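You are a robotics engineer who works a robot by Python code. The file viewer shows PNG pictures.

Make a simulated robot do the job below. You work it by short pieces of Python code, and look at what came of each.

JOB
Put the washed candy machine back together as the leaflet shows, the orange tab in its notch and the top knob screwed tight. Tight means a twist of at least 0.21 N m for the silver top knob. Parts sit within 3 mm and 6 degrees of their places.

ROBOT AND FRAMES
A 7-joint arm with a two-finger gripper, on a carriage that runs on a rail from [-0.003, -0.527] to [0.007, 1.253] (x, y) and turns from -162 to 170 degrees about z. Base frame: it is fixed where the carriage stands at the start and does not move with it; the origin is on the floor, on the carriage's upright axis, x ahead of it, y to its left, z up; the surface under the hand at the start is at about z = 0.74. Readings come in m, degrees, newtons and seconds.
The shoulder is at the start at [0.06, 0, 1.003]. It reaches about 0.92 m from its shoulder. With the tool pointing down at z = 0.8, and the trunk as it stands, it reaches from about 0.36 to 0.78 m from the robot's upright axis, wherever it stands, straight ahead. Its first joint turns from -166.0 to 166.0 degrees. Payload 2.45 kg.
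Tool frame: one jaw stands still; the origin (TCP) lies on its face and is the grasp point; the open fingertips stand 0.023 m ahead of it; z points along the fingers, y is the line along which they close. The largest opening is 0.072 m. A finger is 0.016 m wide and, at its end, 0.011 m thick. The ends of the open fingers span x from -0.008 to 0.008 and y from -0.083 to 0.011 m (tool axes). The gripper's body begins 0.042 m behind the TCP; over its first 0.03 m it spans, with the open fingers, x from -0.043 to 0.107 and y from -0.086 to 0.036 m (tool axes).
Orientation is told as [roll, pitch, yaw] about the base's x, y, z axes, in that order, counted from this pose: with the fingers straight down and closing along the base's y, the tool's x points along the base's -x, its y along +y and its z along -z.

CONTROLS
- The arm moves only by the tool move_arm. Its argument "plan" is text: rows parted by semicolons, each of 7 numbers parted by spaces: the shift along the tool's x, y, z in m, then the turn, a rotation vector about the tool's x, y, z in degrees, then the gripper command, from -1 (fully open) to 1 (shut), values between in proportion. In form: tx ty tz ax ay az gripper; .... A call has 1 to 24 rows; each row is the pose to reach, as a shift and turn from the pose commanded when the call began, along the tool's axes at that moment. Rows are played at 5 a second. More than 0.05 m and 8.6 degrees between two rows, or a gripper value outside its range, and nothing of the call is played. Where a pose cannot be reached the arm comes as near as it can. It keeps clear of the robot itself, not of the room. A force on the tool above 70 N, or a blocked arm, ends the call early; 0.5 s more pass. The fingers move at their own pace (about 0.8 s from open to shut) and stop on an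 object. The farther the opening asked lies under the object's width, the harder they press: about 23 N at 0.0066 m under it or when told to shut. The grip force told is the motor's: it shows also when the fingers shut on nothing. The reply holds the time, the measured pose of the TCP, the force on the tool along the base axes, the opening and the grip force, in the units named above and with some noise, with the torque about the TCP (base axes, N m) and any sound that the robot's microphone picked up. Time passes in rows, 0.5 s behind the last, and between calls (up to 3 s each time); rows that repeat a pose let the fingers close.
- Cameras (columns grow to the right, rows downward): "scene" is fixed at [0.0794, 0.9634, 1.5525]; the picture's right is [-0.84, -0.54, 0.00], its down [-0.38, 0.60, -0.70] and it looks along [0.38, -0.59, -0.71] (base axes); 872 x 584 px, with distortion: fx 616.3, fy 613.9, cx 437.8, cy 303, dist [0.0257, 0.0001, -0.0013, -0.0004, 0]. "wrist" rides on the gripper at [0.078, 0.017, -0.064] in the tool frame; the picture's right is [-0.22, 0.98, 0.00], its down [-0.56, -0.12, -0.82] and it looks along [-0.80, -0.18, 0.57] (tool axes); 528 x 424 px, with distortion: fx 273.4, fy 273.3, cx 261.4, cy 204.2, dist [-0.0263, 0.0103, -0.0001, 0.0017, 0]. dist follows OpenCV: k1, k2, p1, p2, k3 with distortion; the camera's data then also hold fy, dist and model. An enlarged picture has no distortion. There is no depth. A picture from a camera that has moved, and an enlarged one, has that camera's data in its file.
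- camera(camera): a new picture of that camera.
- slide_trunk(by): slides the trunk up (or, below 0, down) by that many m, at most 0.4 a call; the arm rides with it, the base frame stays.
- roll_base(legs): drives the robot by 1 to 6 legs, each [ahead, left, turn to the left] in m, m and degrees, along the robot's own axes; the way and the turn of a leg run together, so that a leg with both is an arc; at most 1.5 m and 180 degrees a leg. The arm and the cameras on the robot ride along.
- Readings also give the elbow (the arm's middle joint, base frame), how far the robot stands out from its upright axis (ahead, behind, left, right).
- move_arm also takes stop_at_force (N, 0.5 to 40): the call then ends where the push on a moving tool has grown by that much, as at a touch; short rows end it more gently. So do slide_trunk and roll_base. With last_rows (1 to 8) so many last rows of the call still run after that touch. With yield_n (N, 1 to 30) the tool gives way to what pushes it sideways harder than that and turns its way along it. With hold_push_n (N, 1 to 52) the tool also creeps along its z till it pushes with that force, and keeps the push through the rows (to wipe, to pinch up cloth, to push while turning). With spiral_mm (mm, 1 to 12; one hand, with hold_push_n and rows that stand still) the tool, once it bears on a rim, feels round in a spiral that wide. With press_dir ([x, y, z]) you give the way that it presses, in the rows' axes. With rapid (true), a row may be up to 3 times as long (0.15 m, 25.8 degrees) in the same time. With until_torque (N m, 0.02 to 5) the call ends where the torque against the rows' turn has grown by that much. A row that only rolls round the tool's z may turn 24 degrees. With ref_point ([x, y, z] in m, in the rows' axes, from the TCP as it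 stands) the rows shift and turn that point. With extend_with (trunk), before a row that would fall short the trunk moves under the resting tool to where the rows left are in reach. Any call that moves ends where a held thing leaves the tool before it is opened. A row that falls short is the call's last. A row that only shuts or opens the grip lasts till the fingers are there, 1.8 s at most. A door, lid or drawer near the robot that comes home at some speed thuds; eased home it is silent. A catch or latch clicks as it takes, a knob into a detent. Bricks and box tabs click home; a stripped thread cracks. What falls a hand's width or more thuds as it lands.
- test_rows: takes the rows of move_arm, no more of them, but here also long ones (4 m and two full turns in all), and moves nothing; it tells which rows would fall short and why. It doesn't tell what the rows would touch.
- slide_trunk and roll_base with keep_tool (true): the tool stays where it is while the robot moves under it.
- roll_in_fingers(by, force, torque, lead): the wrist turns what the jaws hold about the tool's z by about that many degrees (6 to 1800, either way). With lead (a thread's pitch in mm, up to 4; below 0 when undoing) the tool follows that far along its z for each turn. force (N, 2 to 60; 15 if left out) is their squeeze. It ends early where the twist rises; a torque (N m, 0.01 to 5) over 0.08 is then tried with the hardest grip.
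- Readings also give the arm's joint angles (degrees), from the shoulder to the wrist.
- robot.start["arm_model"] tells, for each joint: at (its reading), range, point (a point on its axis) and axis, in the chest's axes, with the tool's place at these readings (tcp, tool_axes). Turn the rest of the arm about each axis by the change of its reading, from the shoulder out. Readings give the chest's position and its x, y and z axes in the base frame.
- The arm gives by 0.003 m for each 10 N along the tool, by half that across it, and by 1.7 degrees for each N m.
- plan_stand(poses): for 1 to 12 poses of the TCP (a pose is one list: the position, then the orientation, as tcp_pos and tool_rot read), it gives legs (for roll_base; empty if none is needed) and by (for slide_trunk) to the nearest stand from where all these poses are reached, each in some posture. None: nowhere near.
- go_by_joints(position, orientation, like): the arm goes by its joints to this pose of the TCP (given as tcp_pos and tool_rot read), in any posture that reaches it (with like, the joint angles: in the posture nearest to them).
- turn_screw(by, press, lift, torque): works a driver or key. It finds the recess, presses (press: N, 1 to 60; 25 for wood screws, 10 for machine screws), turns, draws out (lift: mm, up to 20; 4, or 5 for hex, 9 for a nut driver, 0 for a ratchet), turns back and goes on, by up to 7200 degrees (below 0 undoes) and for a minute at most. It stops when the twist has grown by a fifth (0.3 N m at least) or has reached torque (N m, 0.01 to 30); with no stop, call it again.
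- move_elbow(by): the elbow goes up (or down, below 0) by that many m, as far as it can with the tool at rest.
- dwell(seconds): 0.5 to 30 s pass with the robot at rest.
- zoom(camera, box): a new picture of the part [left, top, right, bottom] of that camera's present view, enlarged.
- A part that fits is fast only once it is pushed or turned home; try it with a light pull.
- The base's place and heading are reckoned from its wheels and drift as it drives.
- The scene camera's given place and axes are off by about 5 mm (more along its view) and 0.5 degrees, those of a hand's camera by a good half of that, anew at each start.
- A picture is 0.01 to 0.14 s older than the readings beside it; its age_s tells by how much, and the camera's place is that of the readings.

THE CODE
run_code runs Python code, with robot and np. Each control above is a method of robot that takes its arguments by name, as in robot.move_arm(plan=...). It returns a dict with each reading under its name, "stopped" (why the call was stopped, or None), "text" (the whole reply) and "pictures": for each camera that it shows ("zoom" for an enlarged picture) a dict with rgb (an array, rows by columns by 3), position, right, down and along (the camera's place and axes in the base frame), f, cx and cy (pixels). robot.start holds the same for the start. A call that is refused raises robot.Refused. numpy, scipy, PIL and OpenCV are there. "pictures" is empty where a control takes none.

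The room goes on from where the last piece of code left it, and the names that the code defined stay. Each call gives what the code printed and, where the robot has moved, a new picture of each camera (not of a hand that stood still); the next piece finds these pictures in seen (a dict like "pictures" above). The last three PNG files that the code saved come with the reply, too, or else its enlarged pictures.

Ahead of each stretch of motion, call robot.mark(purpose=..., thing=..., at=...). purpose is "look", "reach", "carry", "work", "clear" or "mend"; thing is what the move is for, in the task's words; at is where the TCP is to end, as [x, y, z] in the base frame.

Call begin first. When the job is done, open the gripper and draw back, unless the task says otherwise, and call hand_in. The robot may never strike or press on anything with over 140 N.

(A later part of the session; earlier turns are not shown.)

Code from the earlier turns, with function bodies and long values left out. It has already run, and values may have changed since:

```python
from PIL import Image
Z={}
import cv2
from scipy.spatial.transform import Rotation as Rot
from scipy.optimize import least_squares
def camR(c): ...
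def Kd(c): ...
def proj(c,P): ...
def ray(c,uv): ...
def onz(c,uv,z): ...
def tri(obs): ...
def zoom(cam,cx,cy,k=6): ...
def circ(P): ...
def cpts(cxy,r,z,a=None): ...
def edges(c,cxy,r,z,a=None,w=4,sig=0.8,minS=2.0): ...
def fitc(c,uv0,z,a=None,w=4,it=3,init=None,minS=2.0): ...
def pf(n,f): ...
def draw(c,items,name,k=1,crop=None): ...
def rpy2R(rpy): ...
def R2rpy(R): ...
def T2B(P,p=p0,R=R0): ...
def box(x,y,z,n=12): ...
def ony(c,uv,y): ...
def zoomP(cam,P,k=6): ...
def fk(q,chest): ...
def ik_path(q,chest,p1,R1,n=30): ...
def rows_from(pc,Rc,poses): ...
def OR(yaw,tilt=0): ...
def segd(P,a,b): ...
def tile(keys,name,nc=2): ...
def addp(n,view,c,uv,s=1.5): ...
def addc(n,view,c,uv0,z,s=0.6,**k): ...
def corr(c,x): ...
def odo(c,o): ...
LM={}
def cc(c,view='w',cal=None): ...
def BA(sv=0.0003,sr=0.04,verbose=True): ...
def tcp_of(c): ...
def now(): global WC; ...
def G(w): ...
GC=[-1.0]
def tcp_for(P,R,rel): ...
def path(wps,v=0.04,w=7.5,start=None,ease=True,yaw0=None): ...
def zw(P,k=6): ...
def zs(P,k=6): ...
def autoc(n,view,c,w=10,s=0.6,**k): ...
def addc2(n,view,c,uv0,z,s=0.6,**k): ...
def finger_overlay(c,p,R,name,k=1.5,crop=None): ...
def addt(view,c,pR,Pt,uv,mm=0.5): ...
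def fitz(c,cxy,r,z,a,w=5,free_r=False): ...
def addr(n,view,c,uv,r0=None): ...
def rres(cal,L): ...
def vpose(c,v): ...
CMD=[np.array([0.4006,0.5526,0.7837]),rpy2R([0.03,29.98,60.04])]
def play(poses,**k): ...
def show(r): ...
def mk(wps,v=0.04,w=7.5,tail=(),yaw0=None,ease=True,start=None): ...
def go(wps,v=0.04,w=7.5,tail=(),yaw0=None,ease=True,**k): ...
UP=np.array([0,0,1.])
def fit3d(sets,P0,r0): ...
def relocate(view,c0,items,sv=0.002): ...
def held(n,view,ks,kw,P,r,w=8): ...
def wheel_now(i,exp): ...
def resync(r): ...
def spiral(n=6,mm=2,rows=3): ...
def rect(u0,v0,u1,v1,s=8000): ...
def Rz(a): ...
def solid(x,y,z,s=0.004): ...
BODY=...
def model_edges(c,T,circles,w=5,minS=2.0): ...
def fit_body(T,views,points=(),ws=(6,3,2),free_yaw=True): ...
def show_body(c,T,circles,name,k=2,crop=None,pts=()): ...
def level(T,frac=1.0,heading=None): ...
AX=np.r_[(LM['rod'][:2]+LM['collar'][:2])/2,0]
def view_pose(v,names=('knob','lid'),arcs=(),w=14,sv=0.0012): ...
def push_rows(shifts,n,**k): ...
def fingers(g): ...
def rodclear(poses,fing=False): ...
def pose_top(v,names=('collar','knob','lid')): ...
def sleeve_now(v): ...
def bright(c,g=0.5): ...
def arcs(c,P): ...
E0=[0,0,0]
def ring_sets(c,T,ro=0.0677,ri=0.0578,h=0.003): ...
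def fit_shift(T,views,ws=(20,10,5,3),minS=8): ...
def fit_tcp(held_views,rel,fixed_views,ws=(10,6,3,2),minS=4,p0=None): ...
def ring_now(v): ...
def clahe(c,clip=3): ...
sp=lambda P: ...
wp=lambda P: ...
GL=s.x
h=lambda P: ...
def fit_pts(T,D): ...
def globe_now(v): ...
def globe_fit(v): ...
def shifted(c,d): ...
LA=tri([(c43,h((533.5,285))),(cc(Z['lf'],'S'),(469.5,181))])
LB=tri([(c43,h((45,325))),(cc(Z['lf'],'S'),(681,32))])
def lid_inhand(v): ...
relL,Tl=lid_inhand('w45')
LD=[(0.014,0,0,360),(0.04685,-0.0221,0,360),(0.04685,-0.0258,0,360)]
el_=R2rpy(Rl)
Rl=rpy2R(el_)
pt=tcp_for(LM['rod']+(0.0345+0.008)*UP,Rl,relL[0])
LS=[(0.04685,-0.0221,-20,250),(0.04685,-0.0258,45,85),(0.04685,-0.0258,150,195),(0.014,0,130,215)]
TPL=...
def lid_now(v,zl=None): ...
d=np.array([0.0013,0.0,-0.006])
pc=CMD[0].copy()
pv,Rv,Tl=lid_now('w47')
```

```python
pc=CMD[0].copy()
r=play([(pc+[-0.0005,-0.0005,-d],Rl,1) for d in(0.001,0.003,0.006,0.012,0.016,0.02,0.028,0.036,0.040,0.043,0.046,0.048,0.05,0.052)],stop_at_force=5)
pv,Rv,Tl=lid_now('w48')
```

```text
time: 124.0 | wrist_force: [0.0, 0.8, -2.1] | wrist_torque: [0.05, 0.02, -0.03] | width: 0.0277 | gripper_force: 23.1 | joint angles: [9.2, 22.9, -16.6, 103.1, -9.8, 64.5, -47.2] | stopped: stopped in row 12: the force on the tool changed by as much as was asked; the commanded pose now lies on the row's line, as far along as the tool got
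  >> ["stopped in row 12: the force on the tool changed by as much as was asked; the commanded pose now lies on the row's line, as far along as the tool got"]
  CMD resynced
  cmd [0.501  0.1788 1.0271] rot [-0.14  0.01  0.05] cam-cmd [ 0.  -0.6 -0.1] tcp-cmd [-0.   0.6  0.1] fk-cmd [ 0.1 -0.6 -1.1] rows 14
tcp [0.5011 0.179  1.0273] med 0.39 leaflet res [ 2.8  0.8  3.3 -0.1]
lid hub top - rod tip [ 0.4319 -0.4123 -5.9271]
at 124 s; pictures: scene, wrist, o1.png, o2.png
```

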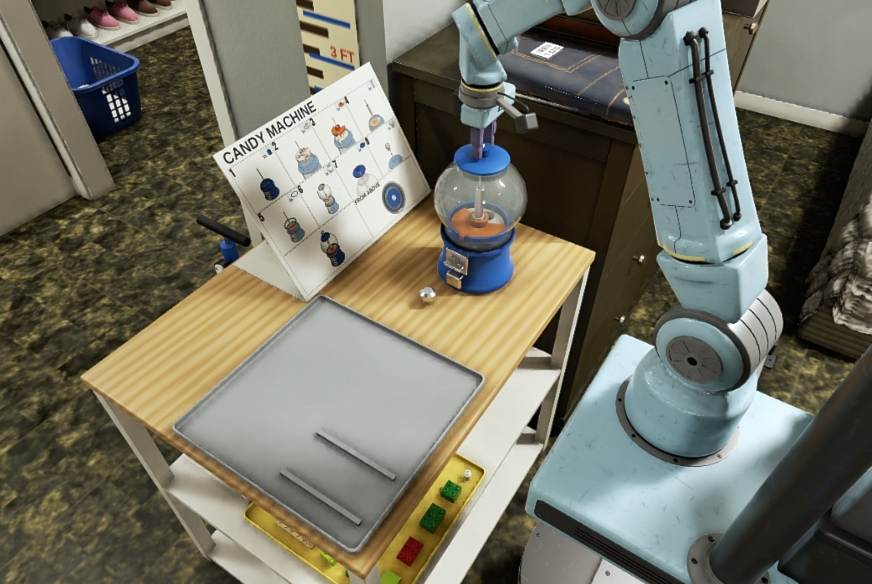

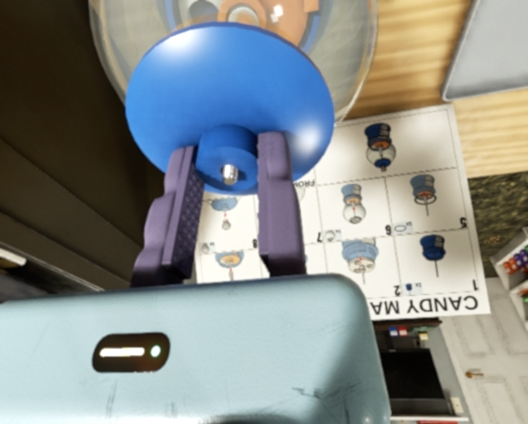

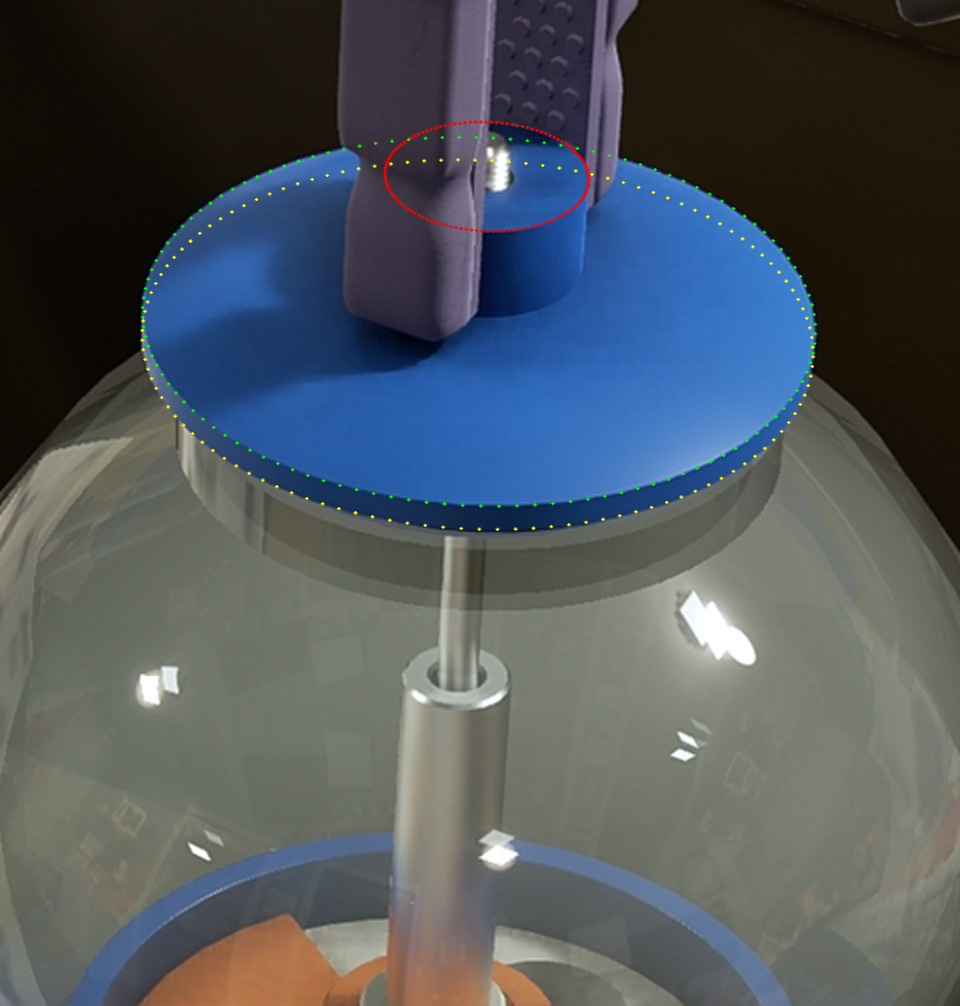

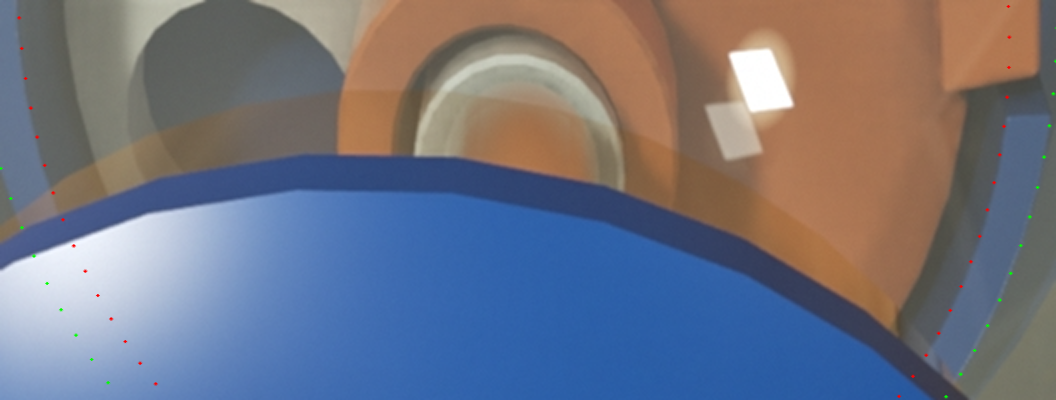

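```python
r=push_rows([np.array([-0.0015,-0.0001,0])*s for s in(0.2,0.4,0.55,0.7,0.85,1,1,1,1,1)],3)
pv,Rv,Tl=lid_now('w49')
```

```text
time: 126.2 | wrist_force: [2.2, 1.7, 2.6] | wrist_torque: [0.0, 0.05, -0.02] | width: 0.0277 | gripper_force: 23.5 | joint angles: [9.2, 23.2, -16.5, 103.8, -9.4, 63.3, -47.0] | stopped: None
  >> ['mean force: [1.49, 2.24, 1.81]']
  now [0.5007 0.1786 1.0207] [-0.16 -0.05  0.14]
tcp [0.5004 0.1785 1.0218] med 0.3 leaflet res [ 3.  -0.3  3.8 -0.7]
lid hub top - rod tip [ -0.1809  -0.9168 -11.4516]
at 126 s; pictures: scene, wrist, o1.png, o2.png
```

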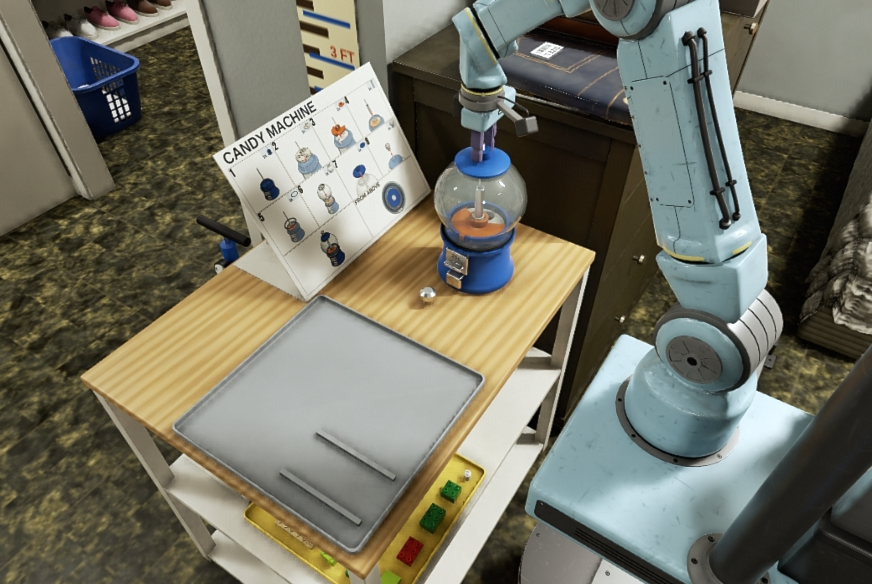

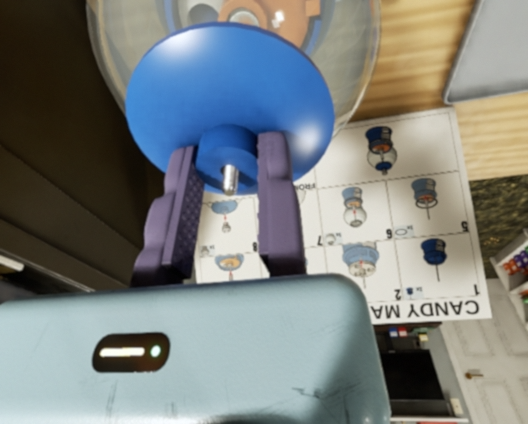

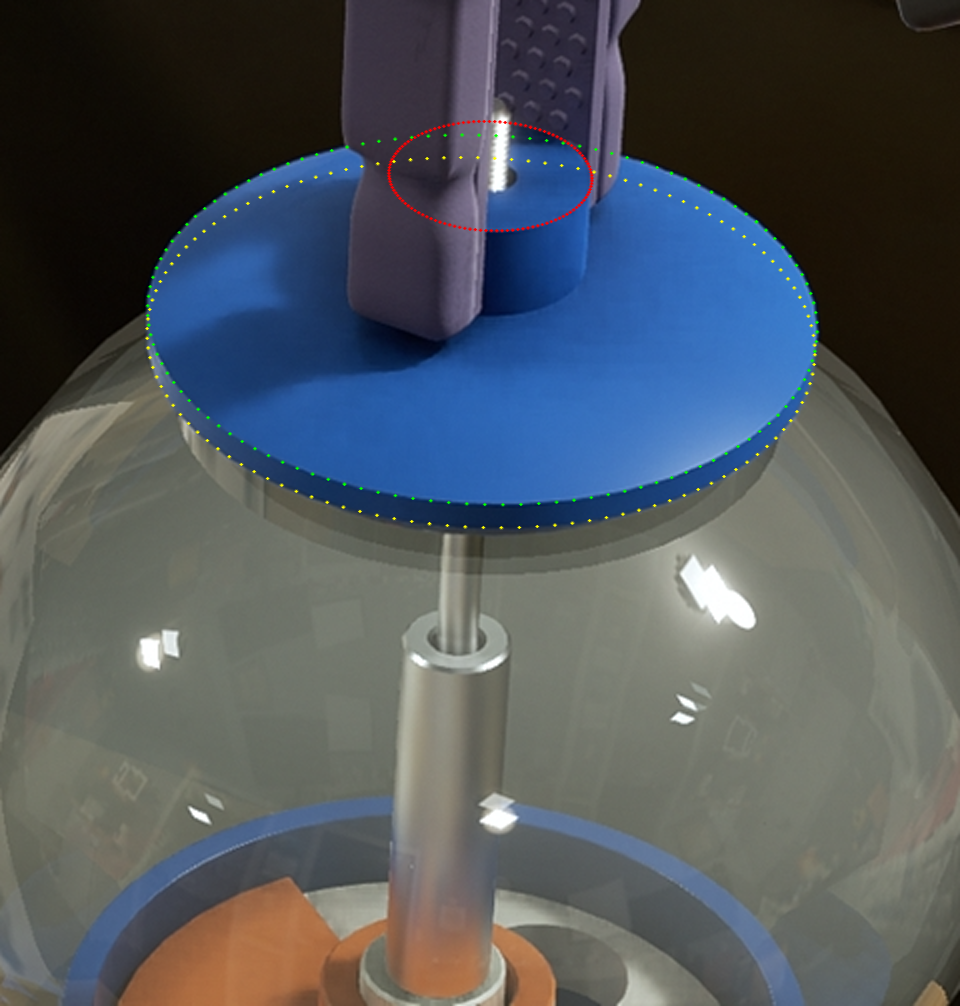

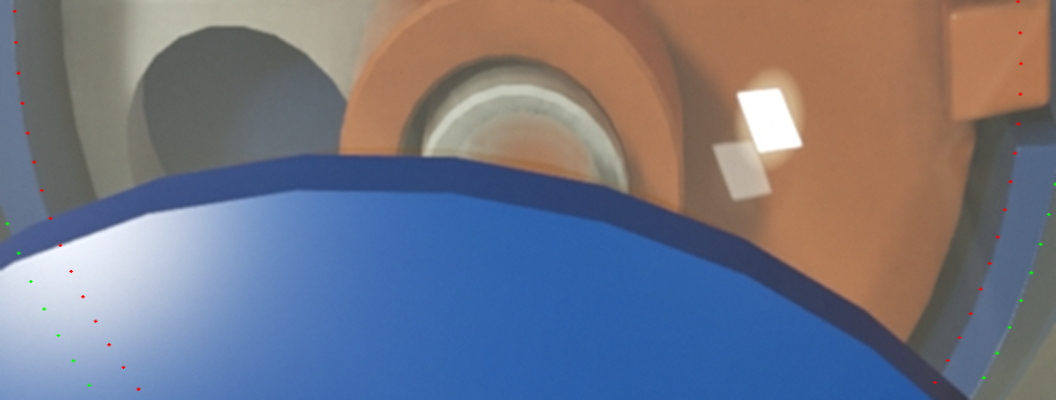

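```python
K=LM['knob'];ck=cc(Z['w20k'],'w20')
V=onz(ck,np.array([(745,85),(795,85),(840,113),(870,166),(877,222),(864,273),(826,297),(779,296),(737,268),(708,222),(698,164),(711,113)])-[528,0],K[2])-K
print('top r',np.hypot(V[:,0],V[:,1]).mean(),'vertex angles mod 30',(np.degrees(np.arctan2(V[:,1],V[:,0]))%30).round(0))
def zr(c,uv):
    s=least_squares(lambda x:np.hypot(*(onz(c,uv,x[0])[:,:2]-K[:2]).T)-x[1],[0.765,0.015],x_scale=.001);return s.x
print('band top',zr(ck,np.array([(748,23),(826,22),(901,68),(949,152),(958,246),(931,324),(873,366),(801,366),(733,323),(683,247),(667,157),(690,74)])-[528,0]))
Z['kn']=zs(K,6);cs=cc(Z['kn'],'S');u=proj(cs,K)[0].astype(int)
draw(cs,[cpts(K,0.015,0.7649,np.arange(0,360,10)),cpts(K,0.015,0.7545,np.arange(30,210,10)),cpts(K,0.009,0.7407,np.arange(30,210,10))],'o1.png',k=6,crop=(u[0]-70,u[1]-40,u[0]+70,u[1]+110))
PROF=np.array([(0.74,0.078),(0.76,0.076),(0.78,0.066),(0.83,0.062),(0.833,0.07),(0.843,0.07),(0.845,0.063),(0.864,0.063),(0.888,0.078),(0.915,0.0845),(0.94,0.08),(0.96,0.066),(0.975,0.048),(0.99,0.047),(0.996,0.015),(1.009,0.014),(1.01,0.003),(1.021,0.003)])
PD=np.c_[np.interp(np.arange(0.74,1.0215,0.002),*PROF.T),np.arange(0.74,1.0215,0.002)]
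BODY2=np.vstack([BODY[:-6*45]]+[cpts((0,0),rr,z,np.arange(0,360,8)) for rr,z in[(.036,-.076),(.036,-.09),(.037,-.11),(.038,-.13),(.042,-.15),(.048,-.18),(.05,-.2)]])
from scipy.spatial import cKDTree
KD=cKDTree(PD)
def mclear(poses,part='body'):
    out=[]
    for p,R,g in poses:
        P=T2B(BODY2 if part=='body' else fingers(g),p,R);q=np.c_[np.hypot(*(P[:,:2]-AX[:2]).T),P[:,2]]
        d=KD.query(q)[0]*np.where(q[:,0]<np.interp(q[:,1],*PROF.T,right=0),-1,1);out.append(d.min())
    return (np.array(out)*1e3).round(0)
for y in range(25,75,5):
    R=OR(y);print(y,mclear([(tcp_for([K[0],K[1],0.753],R,[0,-0.015,0.023]),R,0)]))
```

```text
top r 0.009010586604456894 vertex angles mod 30 [7. 5. 5. 5. 5. 6. 6. 4. 4. 5. 4. 5.]
band top [0.7657 0.015 ]
25 [-2.]
30 [3.]
35 [9.]
40 [14.]
45 [14.]
50 [13.]
55 [5.]
60 [-4.]
65 [-9.]
70 [-18.]
at 126 s; pictures: o1.png
```

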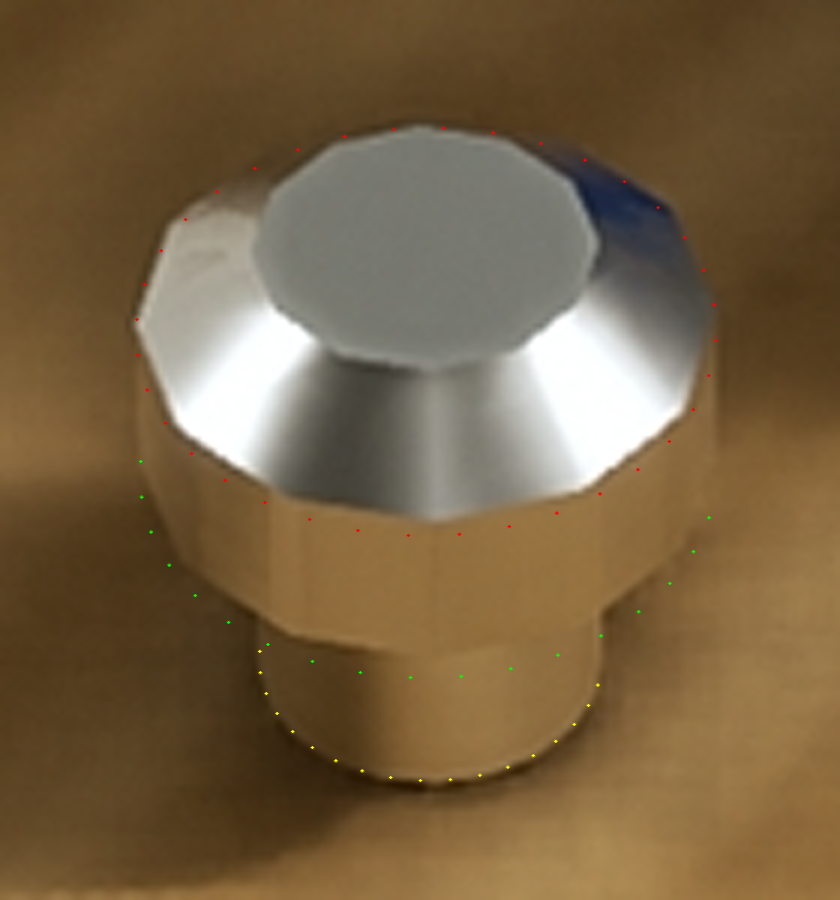

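```python
CMD[:]=[pv+[-0.0005,-0.0005,-0.001],Rv];pc=CMD[0].copy()
EK=[0,0,48];RK=rpy2R(EK)
pk=tcp_for([K[0],K[1],0.7515],RK,[0,-0.0145-0.0006,0.023])
p1=pc+[0.0005,0.004,0.001]
rel=[(pc+[0.0005,0.001,0.0005],Rv,G(0.038)),(p1,Rv,G(0.043))];GC[0]=rel[-1][2]
poses=mk([(p1+[0,0.001,0.036],E0,G(0.043)),(np.array([0.512,0.265,1.06]),[0,0,22],G(0.043)),(np.array([0.528,0.345,0.95]),EK,G(0.043)),(np.array([0.524,0.33,0.86]),EK,G(0.043)),(pk+0.005*RK[:,1]+0.03*UP,EK,G(0.043))],start=(p1,Rv),v=0.032)
print(mclear(rel+poses),mclear(rel+poses,'f'))
if mclear(rel+poses).min()>10 and mclear(poses,'f')[1:].min()>5:
    robot.mark(purpose='clear',thing='blue lid',at=p1.tolist())
    r=play(rel)
    robot.mark(purpose='reach',thing='silver top knob',at=pk.tolist())
    r=play(poses)
    Z['w50']=zw(K-0.01*UP,4);Z['b50']=zs(AX+[0,0.07,0.87],3.5)
    draw(cc(Z['w50']),[cpts(K,0.009,K[2],np.arange(5,360,30)),cpts(K,0.015,0.7658,np.arange(5,360,30))],'o1.png',k=2);tile(['b50'],'t3.png',1)
```

```text
[43. 44. 54. 80. 81. 82. 85. 89. 91. 83. 82. 68. 50. 32. 23. 17. 13. 12.] [-1.  2.  3. 21. 16. 24. 45. 49. 58. 62. 64. 68. 64. 59. 53. 50. 45. 39.]
time: 127.0 | wrist_force: [-0.3, -1.1, 0.0] | wrist_torque: [-0.02, 0.04, 0.01] | width: 0.0434 | gripper_force: 0.1 | joint angles: [8.8, 22.9, -16.5, 104.2, -9.5, 63.0, -46.5] | stopped: None
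  cmd [0.5004 0.182  1.0218] rot [-0.25  0.03  0.15] cam-cmd [-1.9 -0.1  0.2] tcp-cmd [-1.5  0.9 -0.4] fk-cmd [-0.8 -0.2 -1.3] rows 2
time: 130.8 | wrist_force: [0.9, 0.0, 0.2] | wrist_torque: [0.01, 0.04, -0.04] | width: 0.0434 | gripper_force: 0.2 | joint angles: [6.1, 42.9, -0.1, 116.0, -5.8, 24.5, -61.2] | stopped: None
  cmd [0.5137 0.306  0.8045] rot [ 0.19 -0.   47.75] cam-cmd [1.2 0.  1. ] tcp-cmd [ 0.4  0.2 -1.1] fk-cmd [ 1.3 -0.1 -1.1] rows 16
at 131 s; pictures: scene, wrist, o1.png, t3.png
```

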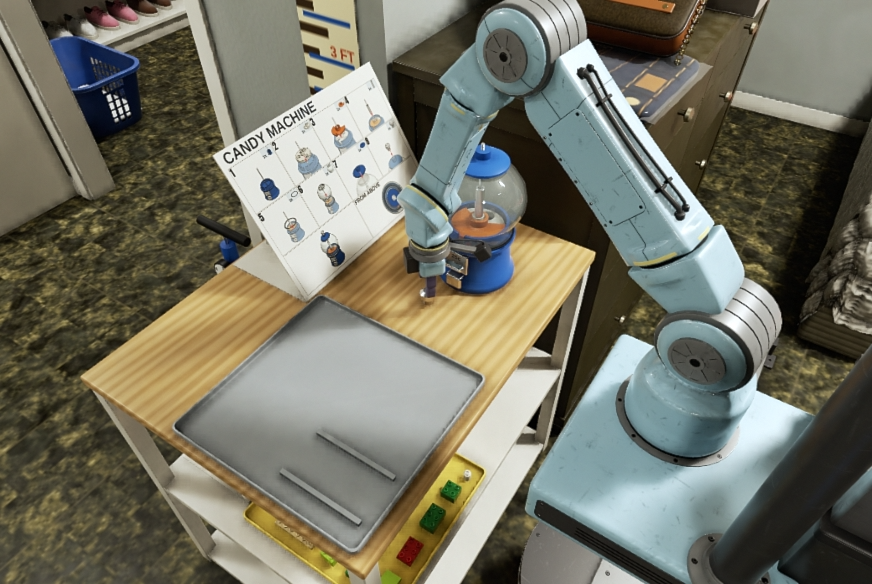

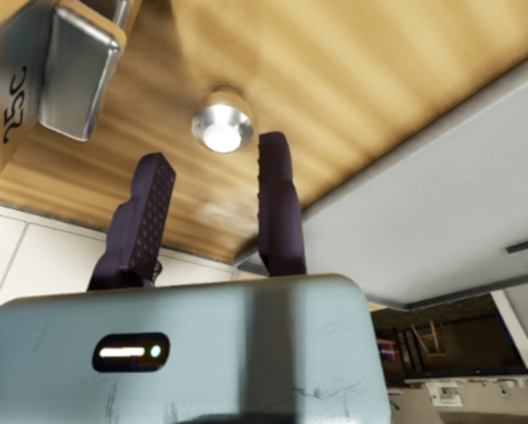

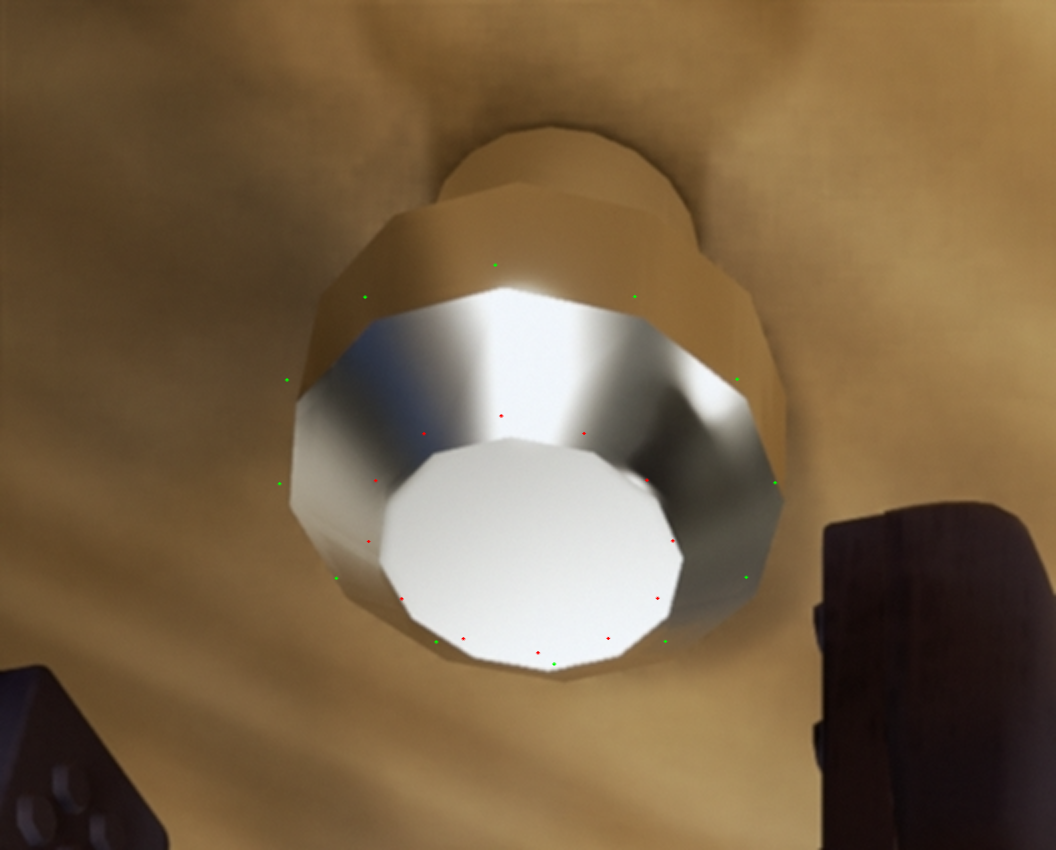

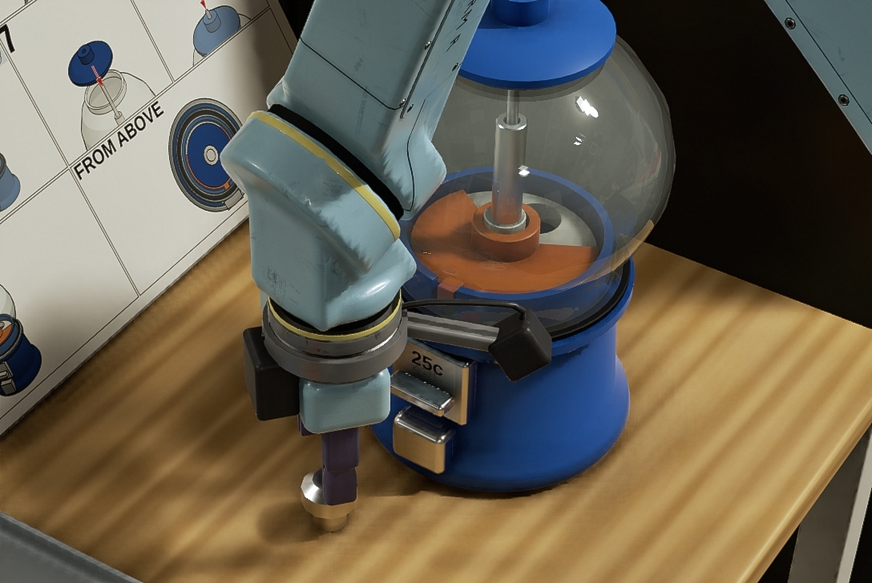

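```python
c=cc(Z['w50'])
KV=np.vstack([cpts((0,0),0.009,0,np.arange(5,360,30)),cpts((0,0),0.015,-0.0051,np.arange(5,360,30)),cpts((0,0),0.015,-0.0146,np.arange(5,360,30))])
uv=h([(510,437),(594,452),(683,558),(668,616),(620,655),(549,671),(473,657),(381,560),(434,453),(503,287),(746,399),(783,500),(290,505),(296,402),(375,319),(517,182),(750,292),(397,214)])
pr_=proj(c,KV+K)+[5,10];idx=[np.linalg.norm(pr_-u,axis=1).argmin() for u in uv]
pc_,Rc_=tcp_of(WC);prior=(pc_+r['tcp_pos']+CMD[0])/3
s=least_squares(lambda x:np.r_[(proj(c,KV[idx]+K+pc_-x)-uv).ravel(),(x-prior)/0.0008],pc_,x_scale=.001,loss='soft_l1');pv=s.x;print(pv,s.fun.round(1))
CMD[:]=[pv,Rc_]
r=go([(pk+0.003*RK[:,1]+0.013*UP,EK,G(0.042)),(pk,EK,G(0.039))],v=0.009,stop_at_force=5)
Z['w51']=zw(K-0.01*UP,3.5);draw(cc(Z['w51']),[KV+K],'o1.png',k=2)
```

```text
[0.5148 0.3052 0.8046] [ 0.8 -0.8  0.1  0.4 -0.3  0.6 -0.5  0.  -1.3  0.4 -0.9 -0.4 -0.2 -0.4 -1.4 -0.1  0.1  0.   1.3 -0.7  0.6 -0.1  0.8  0.8 -0.6 -1.2  0.3 -1.2  0.1
 -0.8  1.2  1.3  0.1  3.  -1.2  1.2  0.6 -1.1  0.2]
time: 132.5 | wrist_force: [-0.9, -0.7, -0.7] | wrist_torque: [0.02, -0.02, 0.01] | width: 0.0394 | gripper_force: 0.0 | joint angles: [6.1, 46.8, -0.3, 115.4, -5.4, 20.5, -60.2] | stopped: None
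  cmd [0.5174 0.3026 0.7745] rot [-0.26  0.23 48.23] cam-cmd [-0.8 -0.4  0.5] tcp-cmd [-0.5  0.2  0.9] fk-cmd [-1.4  0.7 -0.7] rows 5
at 132 s; pictures: scene, wrist, o1.png
```

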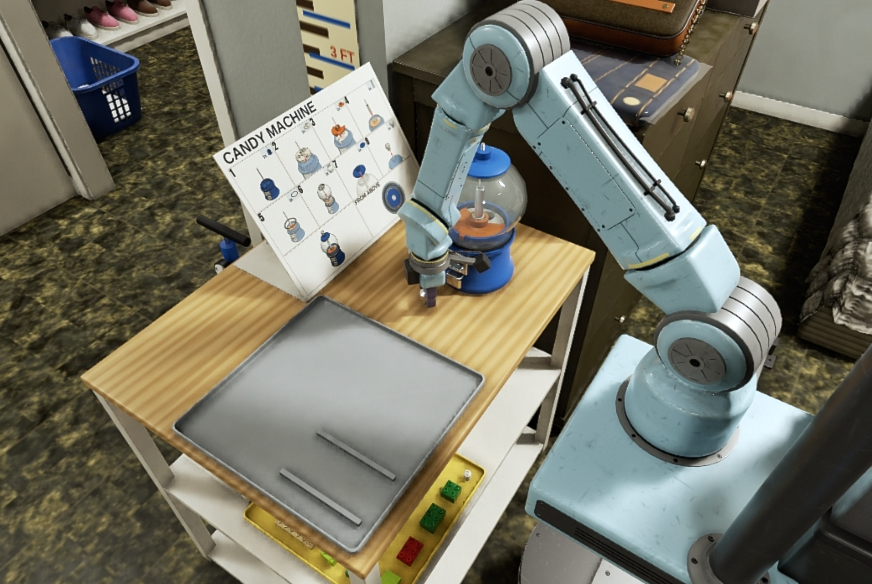

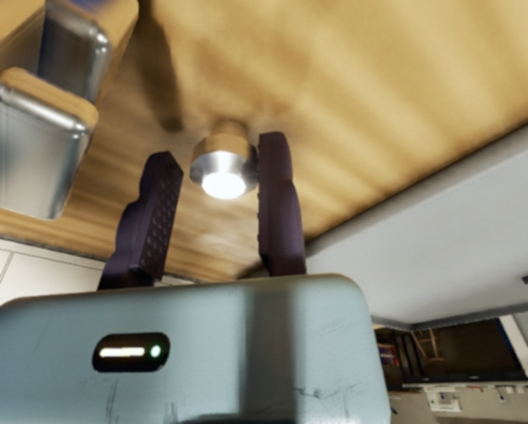

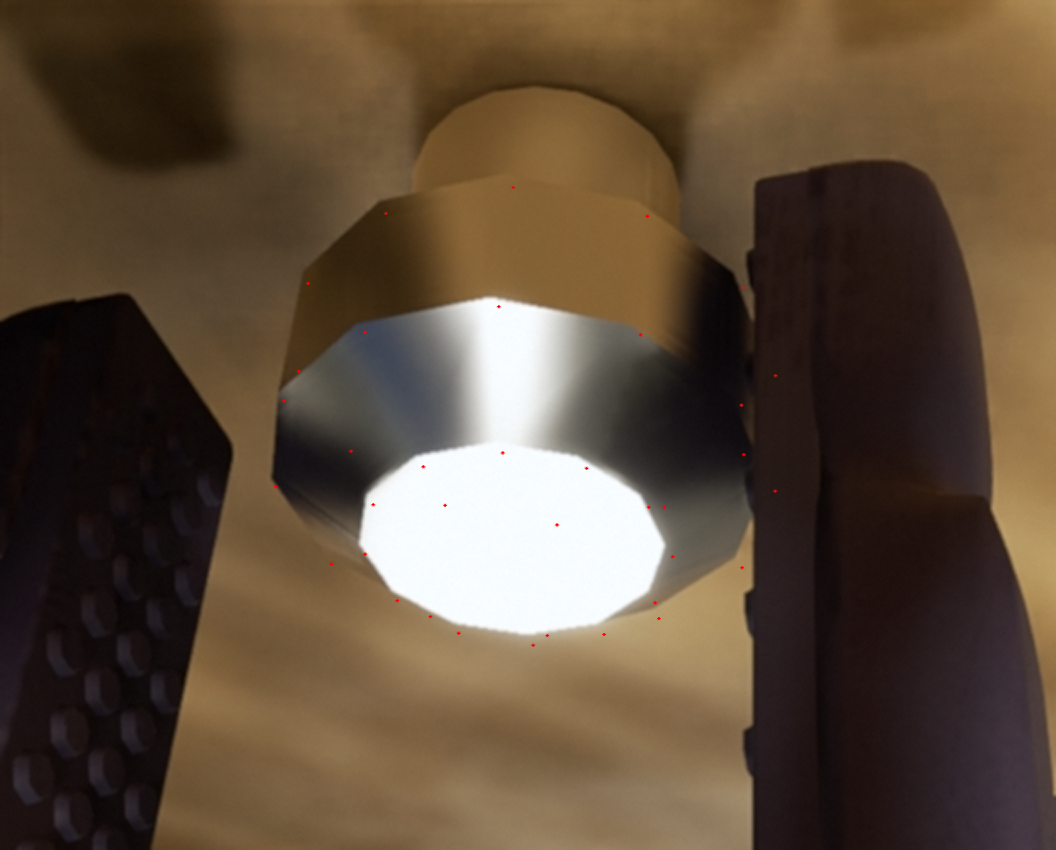

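```python
def knob_fit(c,uv,P0,off=(0,0),R=np.eye(3),free=False):
    pr_=proj(c,T2B(KV,P0,R))+off;ok=np.arange(36);idx=[np.linalg.norm(pr_-u,axis=1).argmin() for u in uv]
    un=lambda x:(P0+x[:3],Rot.from_rotvec(x[3:]).as_matrix()@R)
    s=least_squares(lambda x:np.r_[(proj(c,T2B(KV[idx],*un(x)))-uv).ravel(),x[:3]/0.002,x[3:5]/np.radians(2 if free else .1),x[5]/0.2],np.zeros(6),x_scale=.001,loss='soft_l1');print('res',s.fun.round(1));return un(s.x)
uv51=h([(497,442),(579,456),(641,495),(665,545),(648,592),(597,623),(526,634),(452,622),(391,590),(358,543),(367,493),(417,455),(492,297),(633,324),(357,322),(279,390),(272,477),(507,174),(640,202),(380,200),(303,270)])
Tk=knob_fit(cc(Z['w51']),uv51,K,(-3,-5));pc_,Rc_=tcp_of(WC);rk=Rc_.T@(Tk[0]-pc_);print('knob top in tool',rk)
pc=CMD[0]+RK@[rk[0]*0.7,0,0]
r=play([(pc,RK,G(0.034)),(pc,RK,1.0)])
Z['w52']=zw(K-0.01*UP,3.5)
if 0.026<r['width']<0.031:
    pt=tcp_for(LM['rod']+(0.0302+0.009)*UP+[0.004,0.007,0],RK,[0,-0.0142,rk[2]])
    poses=mk([(pc+[-0.002,0.008,0.03],EK,1),(np.array([0.522,0.335,0.88]),EK,1),(np.array([0.52,0.33,0.98]),EK,1),(np.array([0.503,0.235,1.078]),EK,1),(pt,EK,1)],v=0.032)
    print(mclear(poses),mclear(poses,'f'))
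    if mclear(poses).min()>10:
        robot.mark(purpose='carry',thing='silver top knob',at=(pt-[0.004,0.007,0.011]).tolist())
        r=play(poses)
        Z['w53']=zw(LM['rod']+0.018*UP,2.8);Z['g53']=zs(LM['rod']+0.01*UP,6)
        draw(Z['w53'],[],'o1.png',k=2);draw(Z['g53'],[],'o2.png',k=3,crop=(290,130,590,440))
```

```text
res [-0.6 -0.5  0.2  0.2  0.3  0.3  0.3  0.2  0.2 -0.2  0.3  0.2  0.4  0.1  0.2  0.   0.  -0.3  0.3 -0.2 -0.1 -0.  -0.2 -0.1 -0.1 -1.1  0.1 -0.4  0.7
 -0.8 -0.6 -0.4 -1.2 -0.8 -0.3  1.2  0.3  1.6 -0.3  1.2 -0.5  1.3  0.  -0.2 -0.3 -0.1  0.2 -0. ]
knob top in tool [-0.0005 -0.0158  0.0047]
time: 133.5 | wrist_force: [0.4, -0.7, -1.4] | wrist_torque: [0.0, -0.02, -0.03] | width: 0.0287 | gripper_force: 22.9 | joint angles: [6.4, 46.9, 0.1, 115.5, -5.1, 19.8, -60.2] | stopped: None
  cmd [0.5177 0.3029 0.7745] rot [-0.41 -0.33 48.17] cam-cmd [-0.7  0.7 -0.1] tcp-cmd [-0.5  1.3 -2.3] fk-cmd [-0.8  1.5 -1.8] rows 2
[ 16.  15.  20.  27.  33.  49.  66.  79.  89. 101. 105. 106. 100.  92.  87.] [52. 65. 68. 72. 73. 72. 73. 75. 78. 76. 68. 66. 48. 28. 22.]
time: 136.9 | wrist_force: [0.5, 0.4, -1.1] | wrist_torque: [-0.04, -0.02, 0.0] | width: 0.0287 | gripper_force: 22.7 | joint angles: [16.9, 18.7, -6.0, 101.4, -16.9, 70.0, -92.1] | stopped: None
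  cmd [0.4944 0.1818 1.0648] rot [-0.37 -0.25 48.29] cam-cmd [-0.6  1.3  1. ] tcp-cmd [ 0.4  1.5 -0.1] fk-cmd [-0.1  1.8 -1. ] rows 15
at 137 s; pictures: scene, wrist, o1.png, o2.png
```

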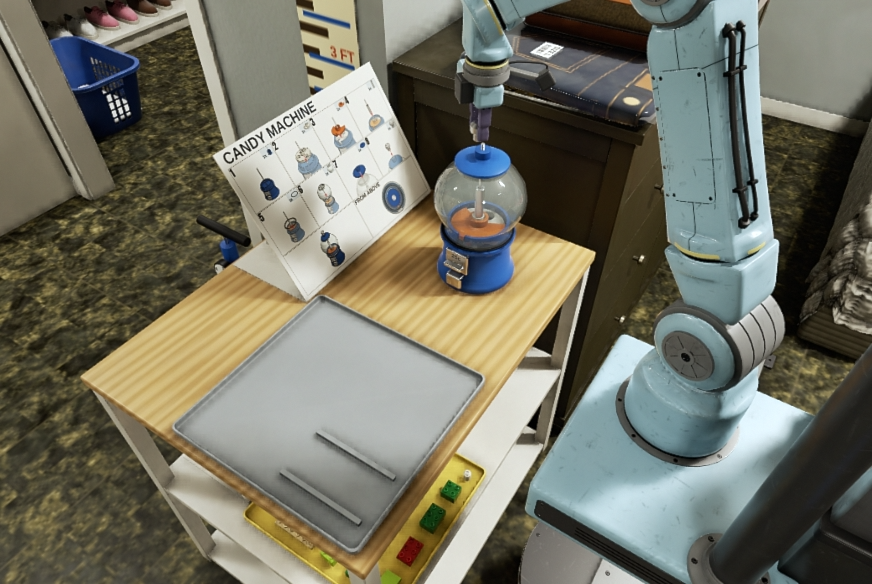

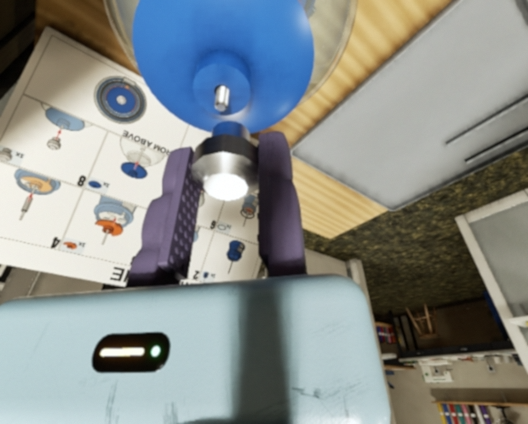

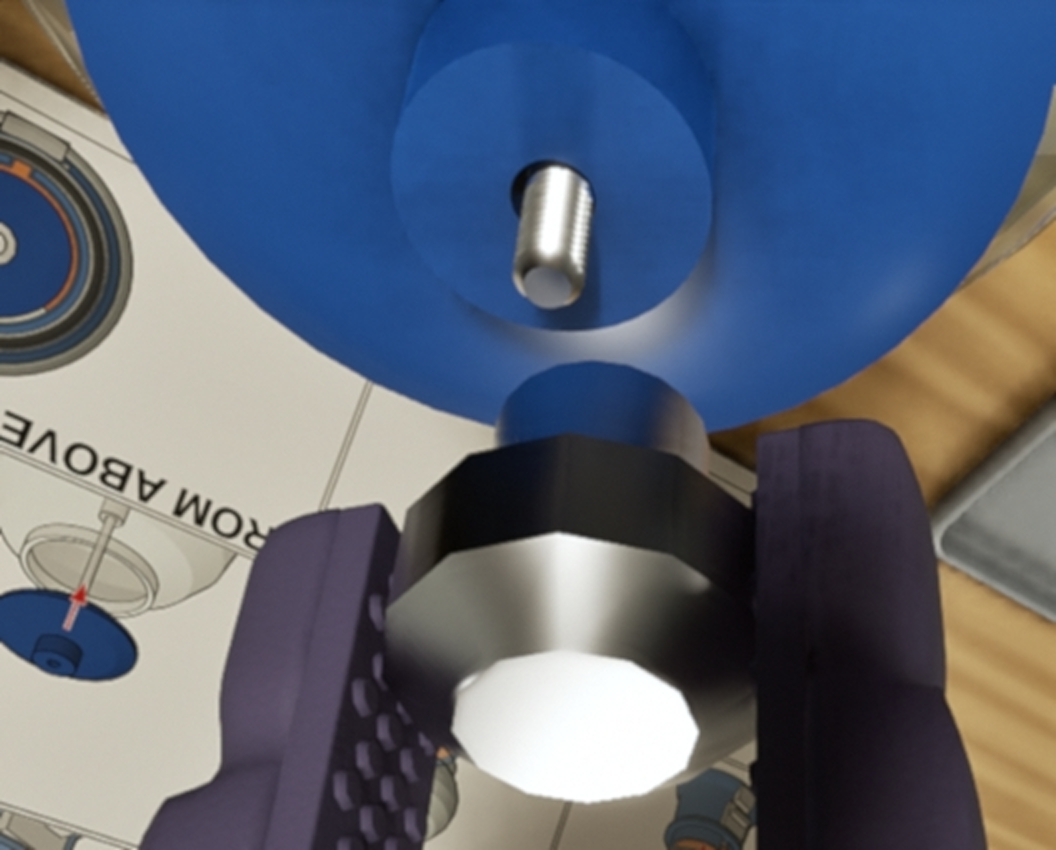

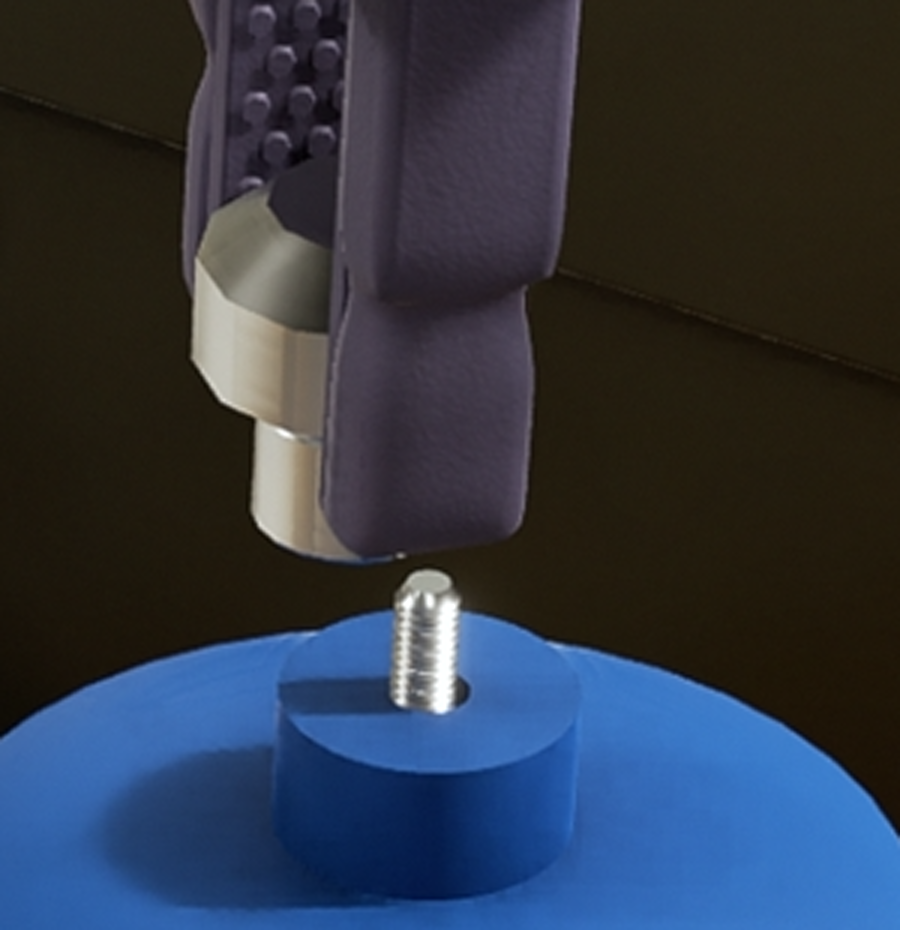

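```python
cw=cc(Z['w53']);cg=cc(Z['g53'],'S');pc_,Rc_=tcp_of(WC)
g3=lambda P:np.array(P)/3+[290-.33,130-.33]
print('rod tip in scene',proj(cg,LM['rod'])[0],g3((429,581)))
fl=fitc(cg,None,1.0093,init=(AX[:2]+[-0.0003,-0.0008],0.014),w=4);pf('lid hub',fl);LH=np.r_[fl['c'],1.0093]
uw=h([(566,651),(633,663),(680,695),(698,735),(684,772),(642,795),(585,802),(526,792),(478,767),(452,728),(460,689),(502,660),(563,532),(677,557),(453,552),(387,607),(577,434),(685,458),(472,454),(407,508)])
ug=g3([(267,206),(284,229),(197,256),(230,301),(297,330),(211,213),(191,358),(222,404),(274,181)])
P0=pc_+Rc_@[0,-0.0145,0.0035];Rb=Rz(-1.5)
iw=[np.linalg.norm(proj(cw,T2B(KV,P0,Rb))-u,axis=1).argmin() for u in uw];ig=[np.linalg.norm(proj(cg,T2B(KV,P0,Rb))-u,axis=1).argmin() for u in ug];print(iw,ig)
x=np.zeros(9)
for w in(8,4,3):
    M,e,n=model_edges(cw,(LH-x[6:],np.eye(3)),[(0.014,0,0,360),(0.04685,-0.0221,-30,30),(0.04685,-0.0221,60,110)],w,2)
    Ms,es,ns=model_edges(cw,(P0+x[:3]-x[6:],Rot.from_rotvec(x[3:6]).as_matrix()@Rb),[(0.009,-0.0302,150,280)],w,3)
    def f(x):
        T=(P0+x[:3],Rot.from_rotvec(x[3:6]).as_matrix()@Rb);d=x[6:]
        return np.r_[(proj(cw,T2B(KV[iw],*T)-d)-uw).ravel(),(proj(cg,T2B(KV[ig],*T))-ug).ravel(),(proj(cw,LM['rod']-d)[0]-h((548,287)))*3,((proj(cw,M+LH-d)-e)*n).sum(1)*0.2,((proj(cw,T2B(Ms,*T)-d)-es)*ns).sum(1)*0.3]
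    s=least_squares(f,x,x_scale=[.001]*3+[.02]*3+[.001]*3,loss='soft_l1');x=s.x
Tk=(P0+x[:3],Rot.from_rotvec(x[3:6]).as_matrix()@Rb);pv=pc_+x[6:];Rv=Rc_
print(s.fun[:60].round(1));print('cam shift',x[6:]*1e3,'lean',np.degrees(Tk[1][:2,2]))
kb=T2B([0,0,-0.0302],*Tk)[0];print('knob foot - tip',(kb-LM['rod'])*1e3);relK=(Rv.T@(Tk[0]-pv),Rv.T@Tk[1]);print(relK[0],np.degrees(relK[1][:2,2]))
```

```text
rod tip in scene [432.8919 323.6721] [432.67   323.3367]
lid hub        c=[0.5007 0.1645] d=27.97mm z=1.0093 rms=0.08 n=105
[np.int64(7), np.int64(6), np.int64(5), np.int64(4), np.int64(3), np.int64(2), np.int64(1), np.int64(0), np.int64(11), np.int64(10), np.int64(9), np.int64(8), np.int64(19), np.int64(18), np.int64(20), np.int64(21), np.int64(31), np.int64(30), np.int64(32), np.int64(33)] [np.int64(1), np.int64(2), np.int64(13), np.int64(14), np.int64(15), np.int64(12), np.int64(25), np.int64(26), np.int64(23)]
[-0.5 -0.4 -0.3  0.1  0.8 -0.2  0.8 -0.4  0.2 -0.8  0.3 -0.1  0.1  0.3 -0.2  0.2 -0.6 -0.4 -0.1  0.5 -0.3  0.4 -0.6  0.1  0.3  0.2  0.1 -0.3  0.9
 -0.4  0.6 -1.  -1.   0.6 -1.1  0.8 -0.2  0.2  0.2  0.7 -0.  -0.9 -0.   0.1 -0.   0.3 -1.7 -0.3 -1.9  0.4  1.1  0.2  0.7 -1.5 -0.4 -2.3 -0.6  0.2
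 -0.1  0.1]
cam shift [ 0.2641  0.4314 -0.8681] lean [ 0.2598 -0.0789]
knob foot - tip [ 3.7217  8.4613 10.6545]
[ 0.0002 -0.0146  0.0033] [-0.3642 -0.6156]
at 137 s; pictures: none, as the robot has not moved
```

```python
tgt=CMD[0]+np.array([-0.0035,-0.0083,-0.0080])
robot.mark(purpose='carry',thing='silver top knob',at=[0.4905,0.175,1.053])
r=go([(tgt,EK,1.0)],v=0.006,stop_at_force=5)
Z['k5s']=zs(LM['rod']+0.01*UP,6); Z['k5w']=zw(LM['rod']+0.012*UP,2.8); Z['k5W']=WC
Image.fromarray(Z['k5s']['rgb']).save('a.png');Image.fromarray(Z['k5w']['rgb']).save('b.png')
```

```text
time: 138.2 | wrist_force: [-0.3, 0.3, -0.6] | wrist_torque: [0.01, 0.0, 0.01] | width: 0.0287 | gripper_force: 22.7 | joint angles: [17.9, 19.0, -6.2, 102.5, -16.2, 68.2, -92.7] | stopped: None
  cmd [0.4909 0.1735 1.0568] rot [-0.44 -0.24 48.22] cam-cmd [-2.   2.   0.9] tcp-cmd [-1.5  3.4 -0.9] fk-cmd [-1.3  1.7 -1. ] rows 4
at 138 s; pictures: scene, wrist, a.png, b.png
```

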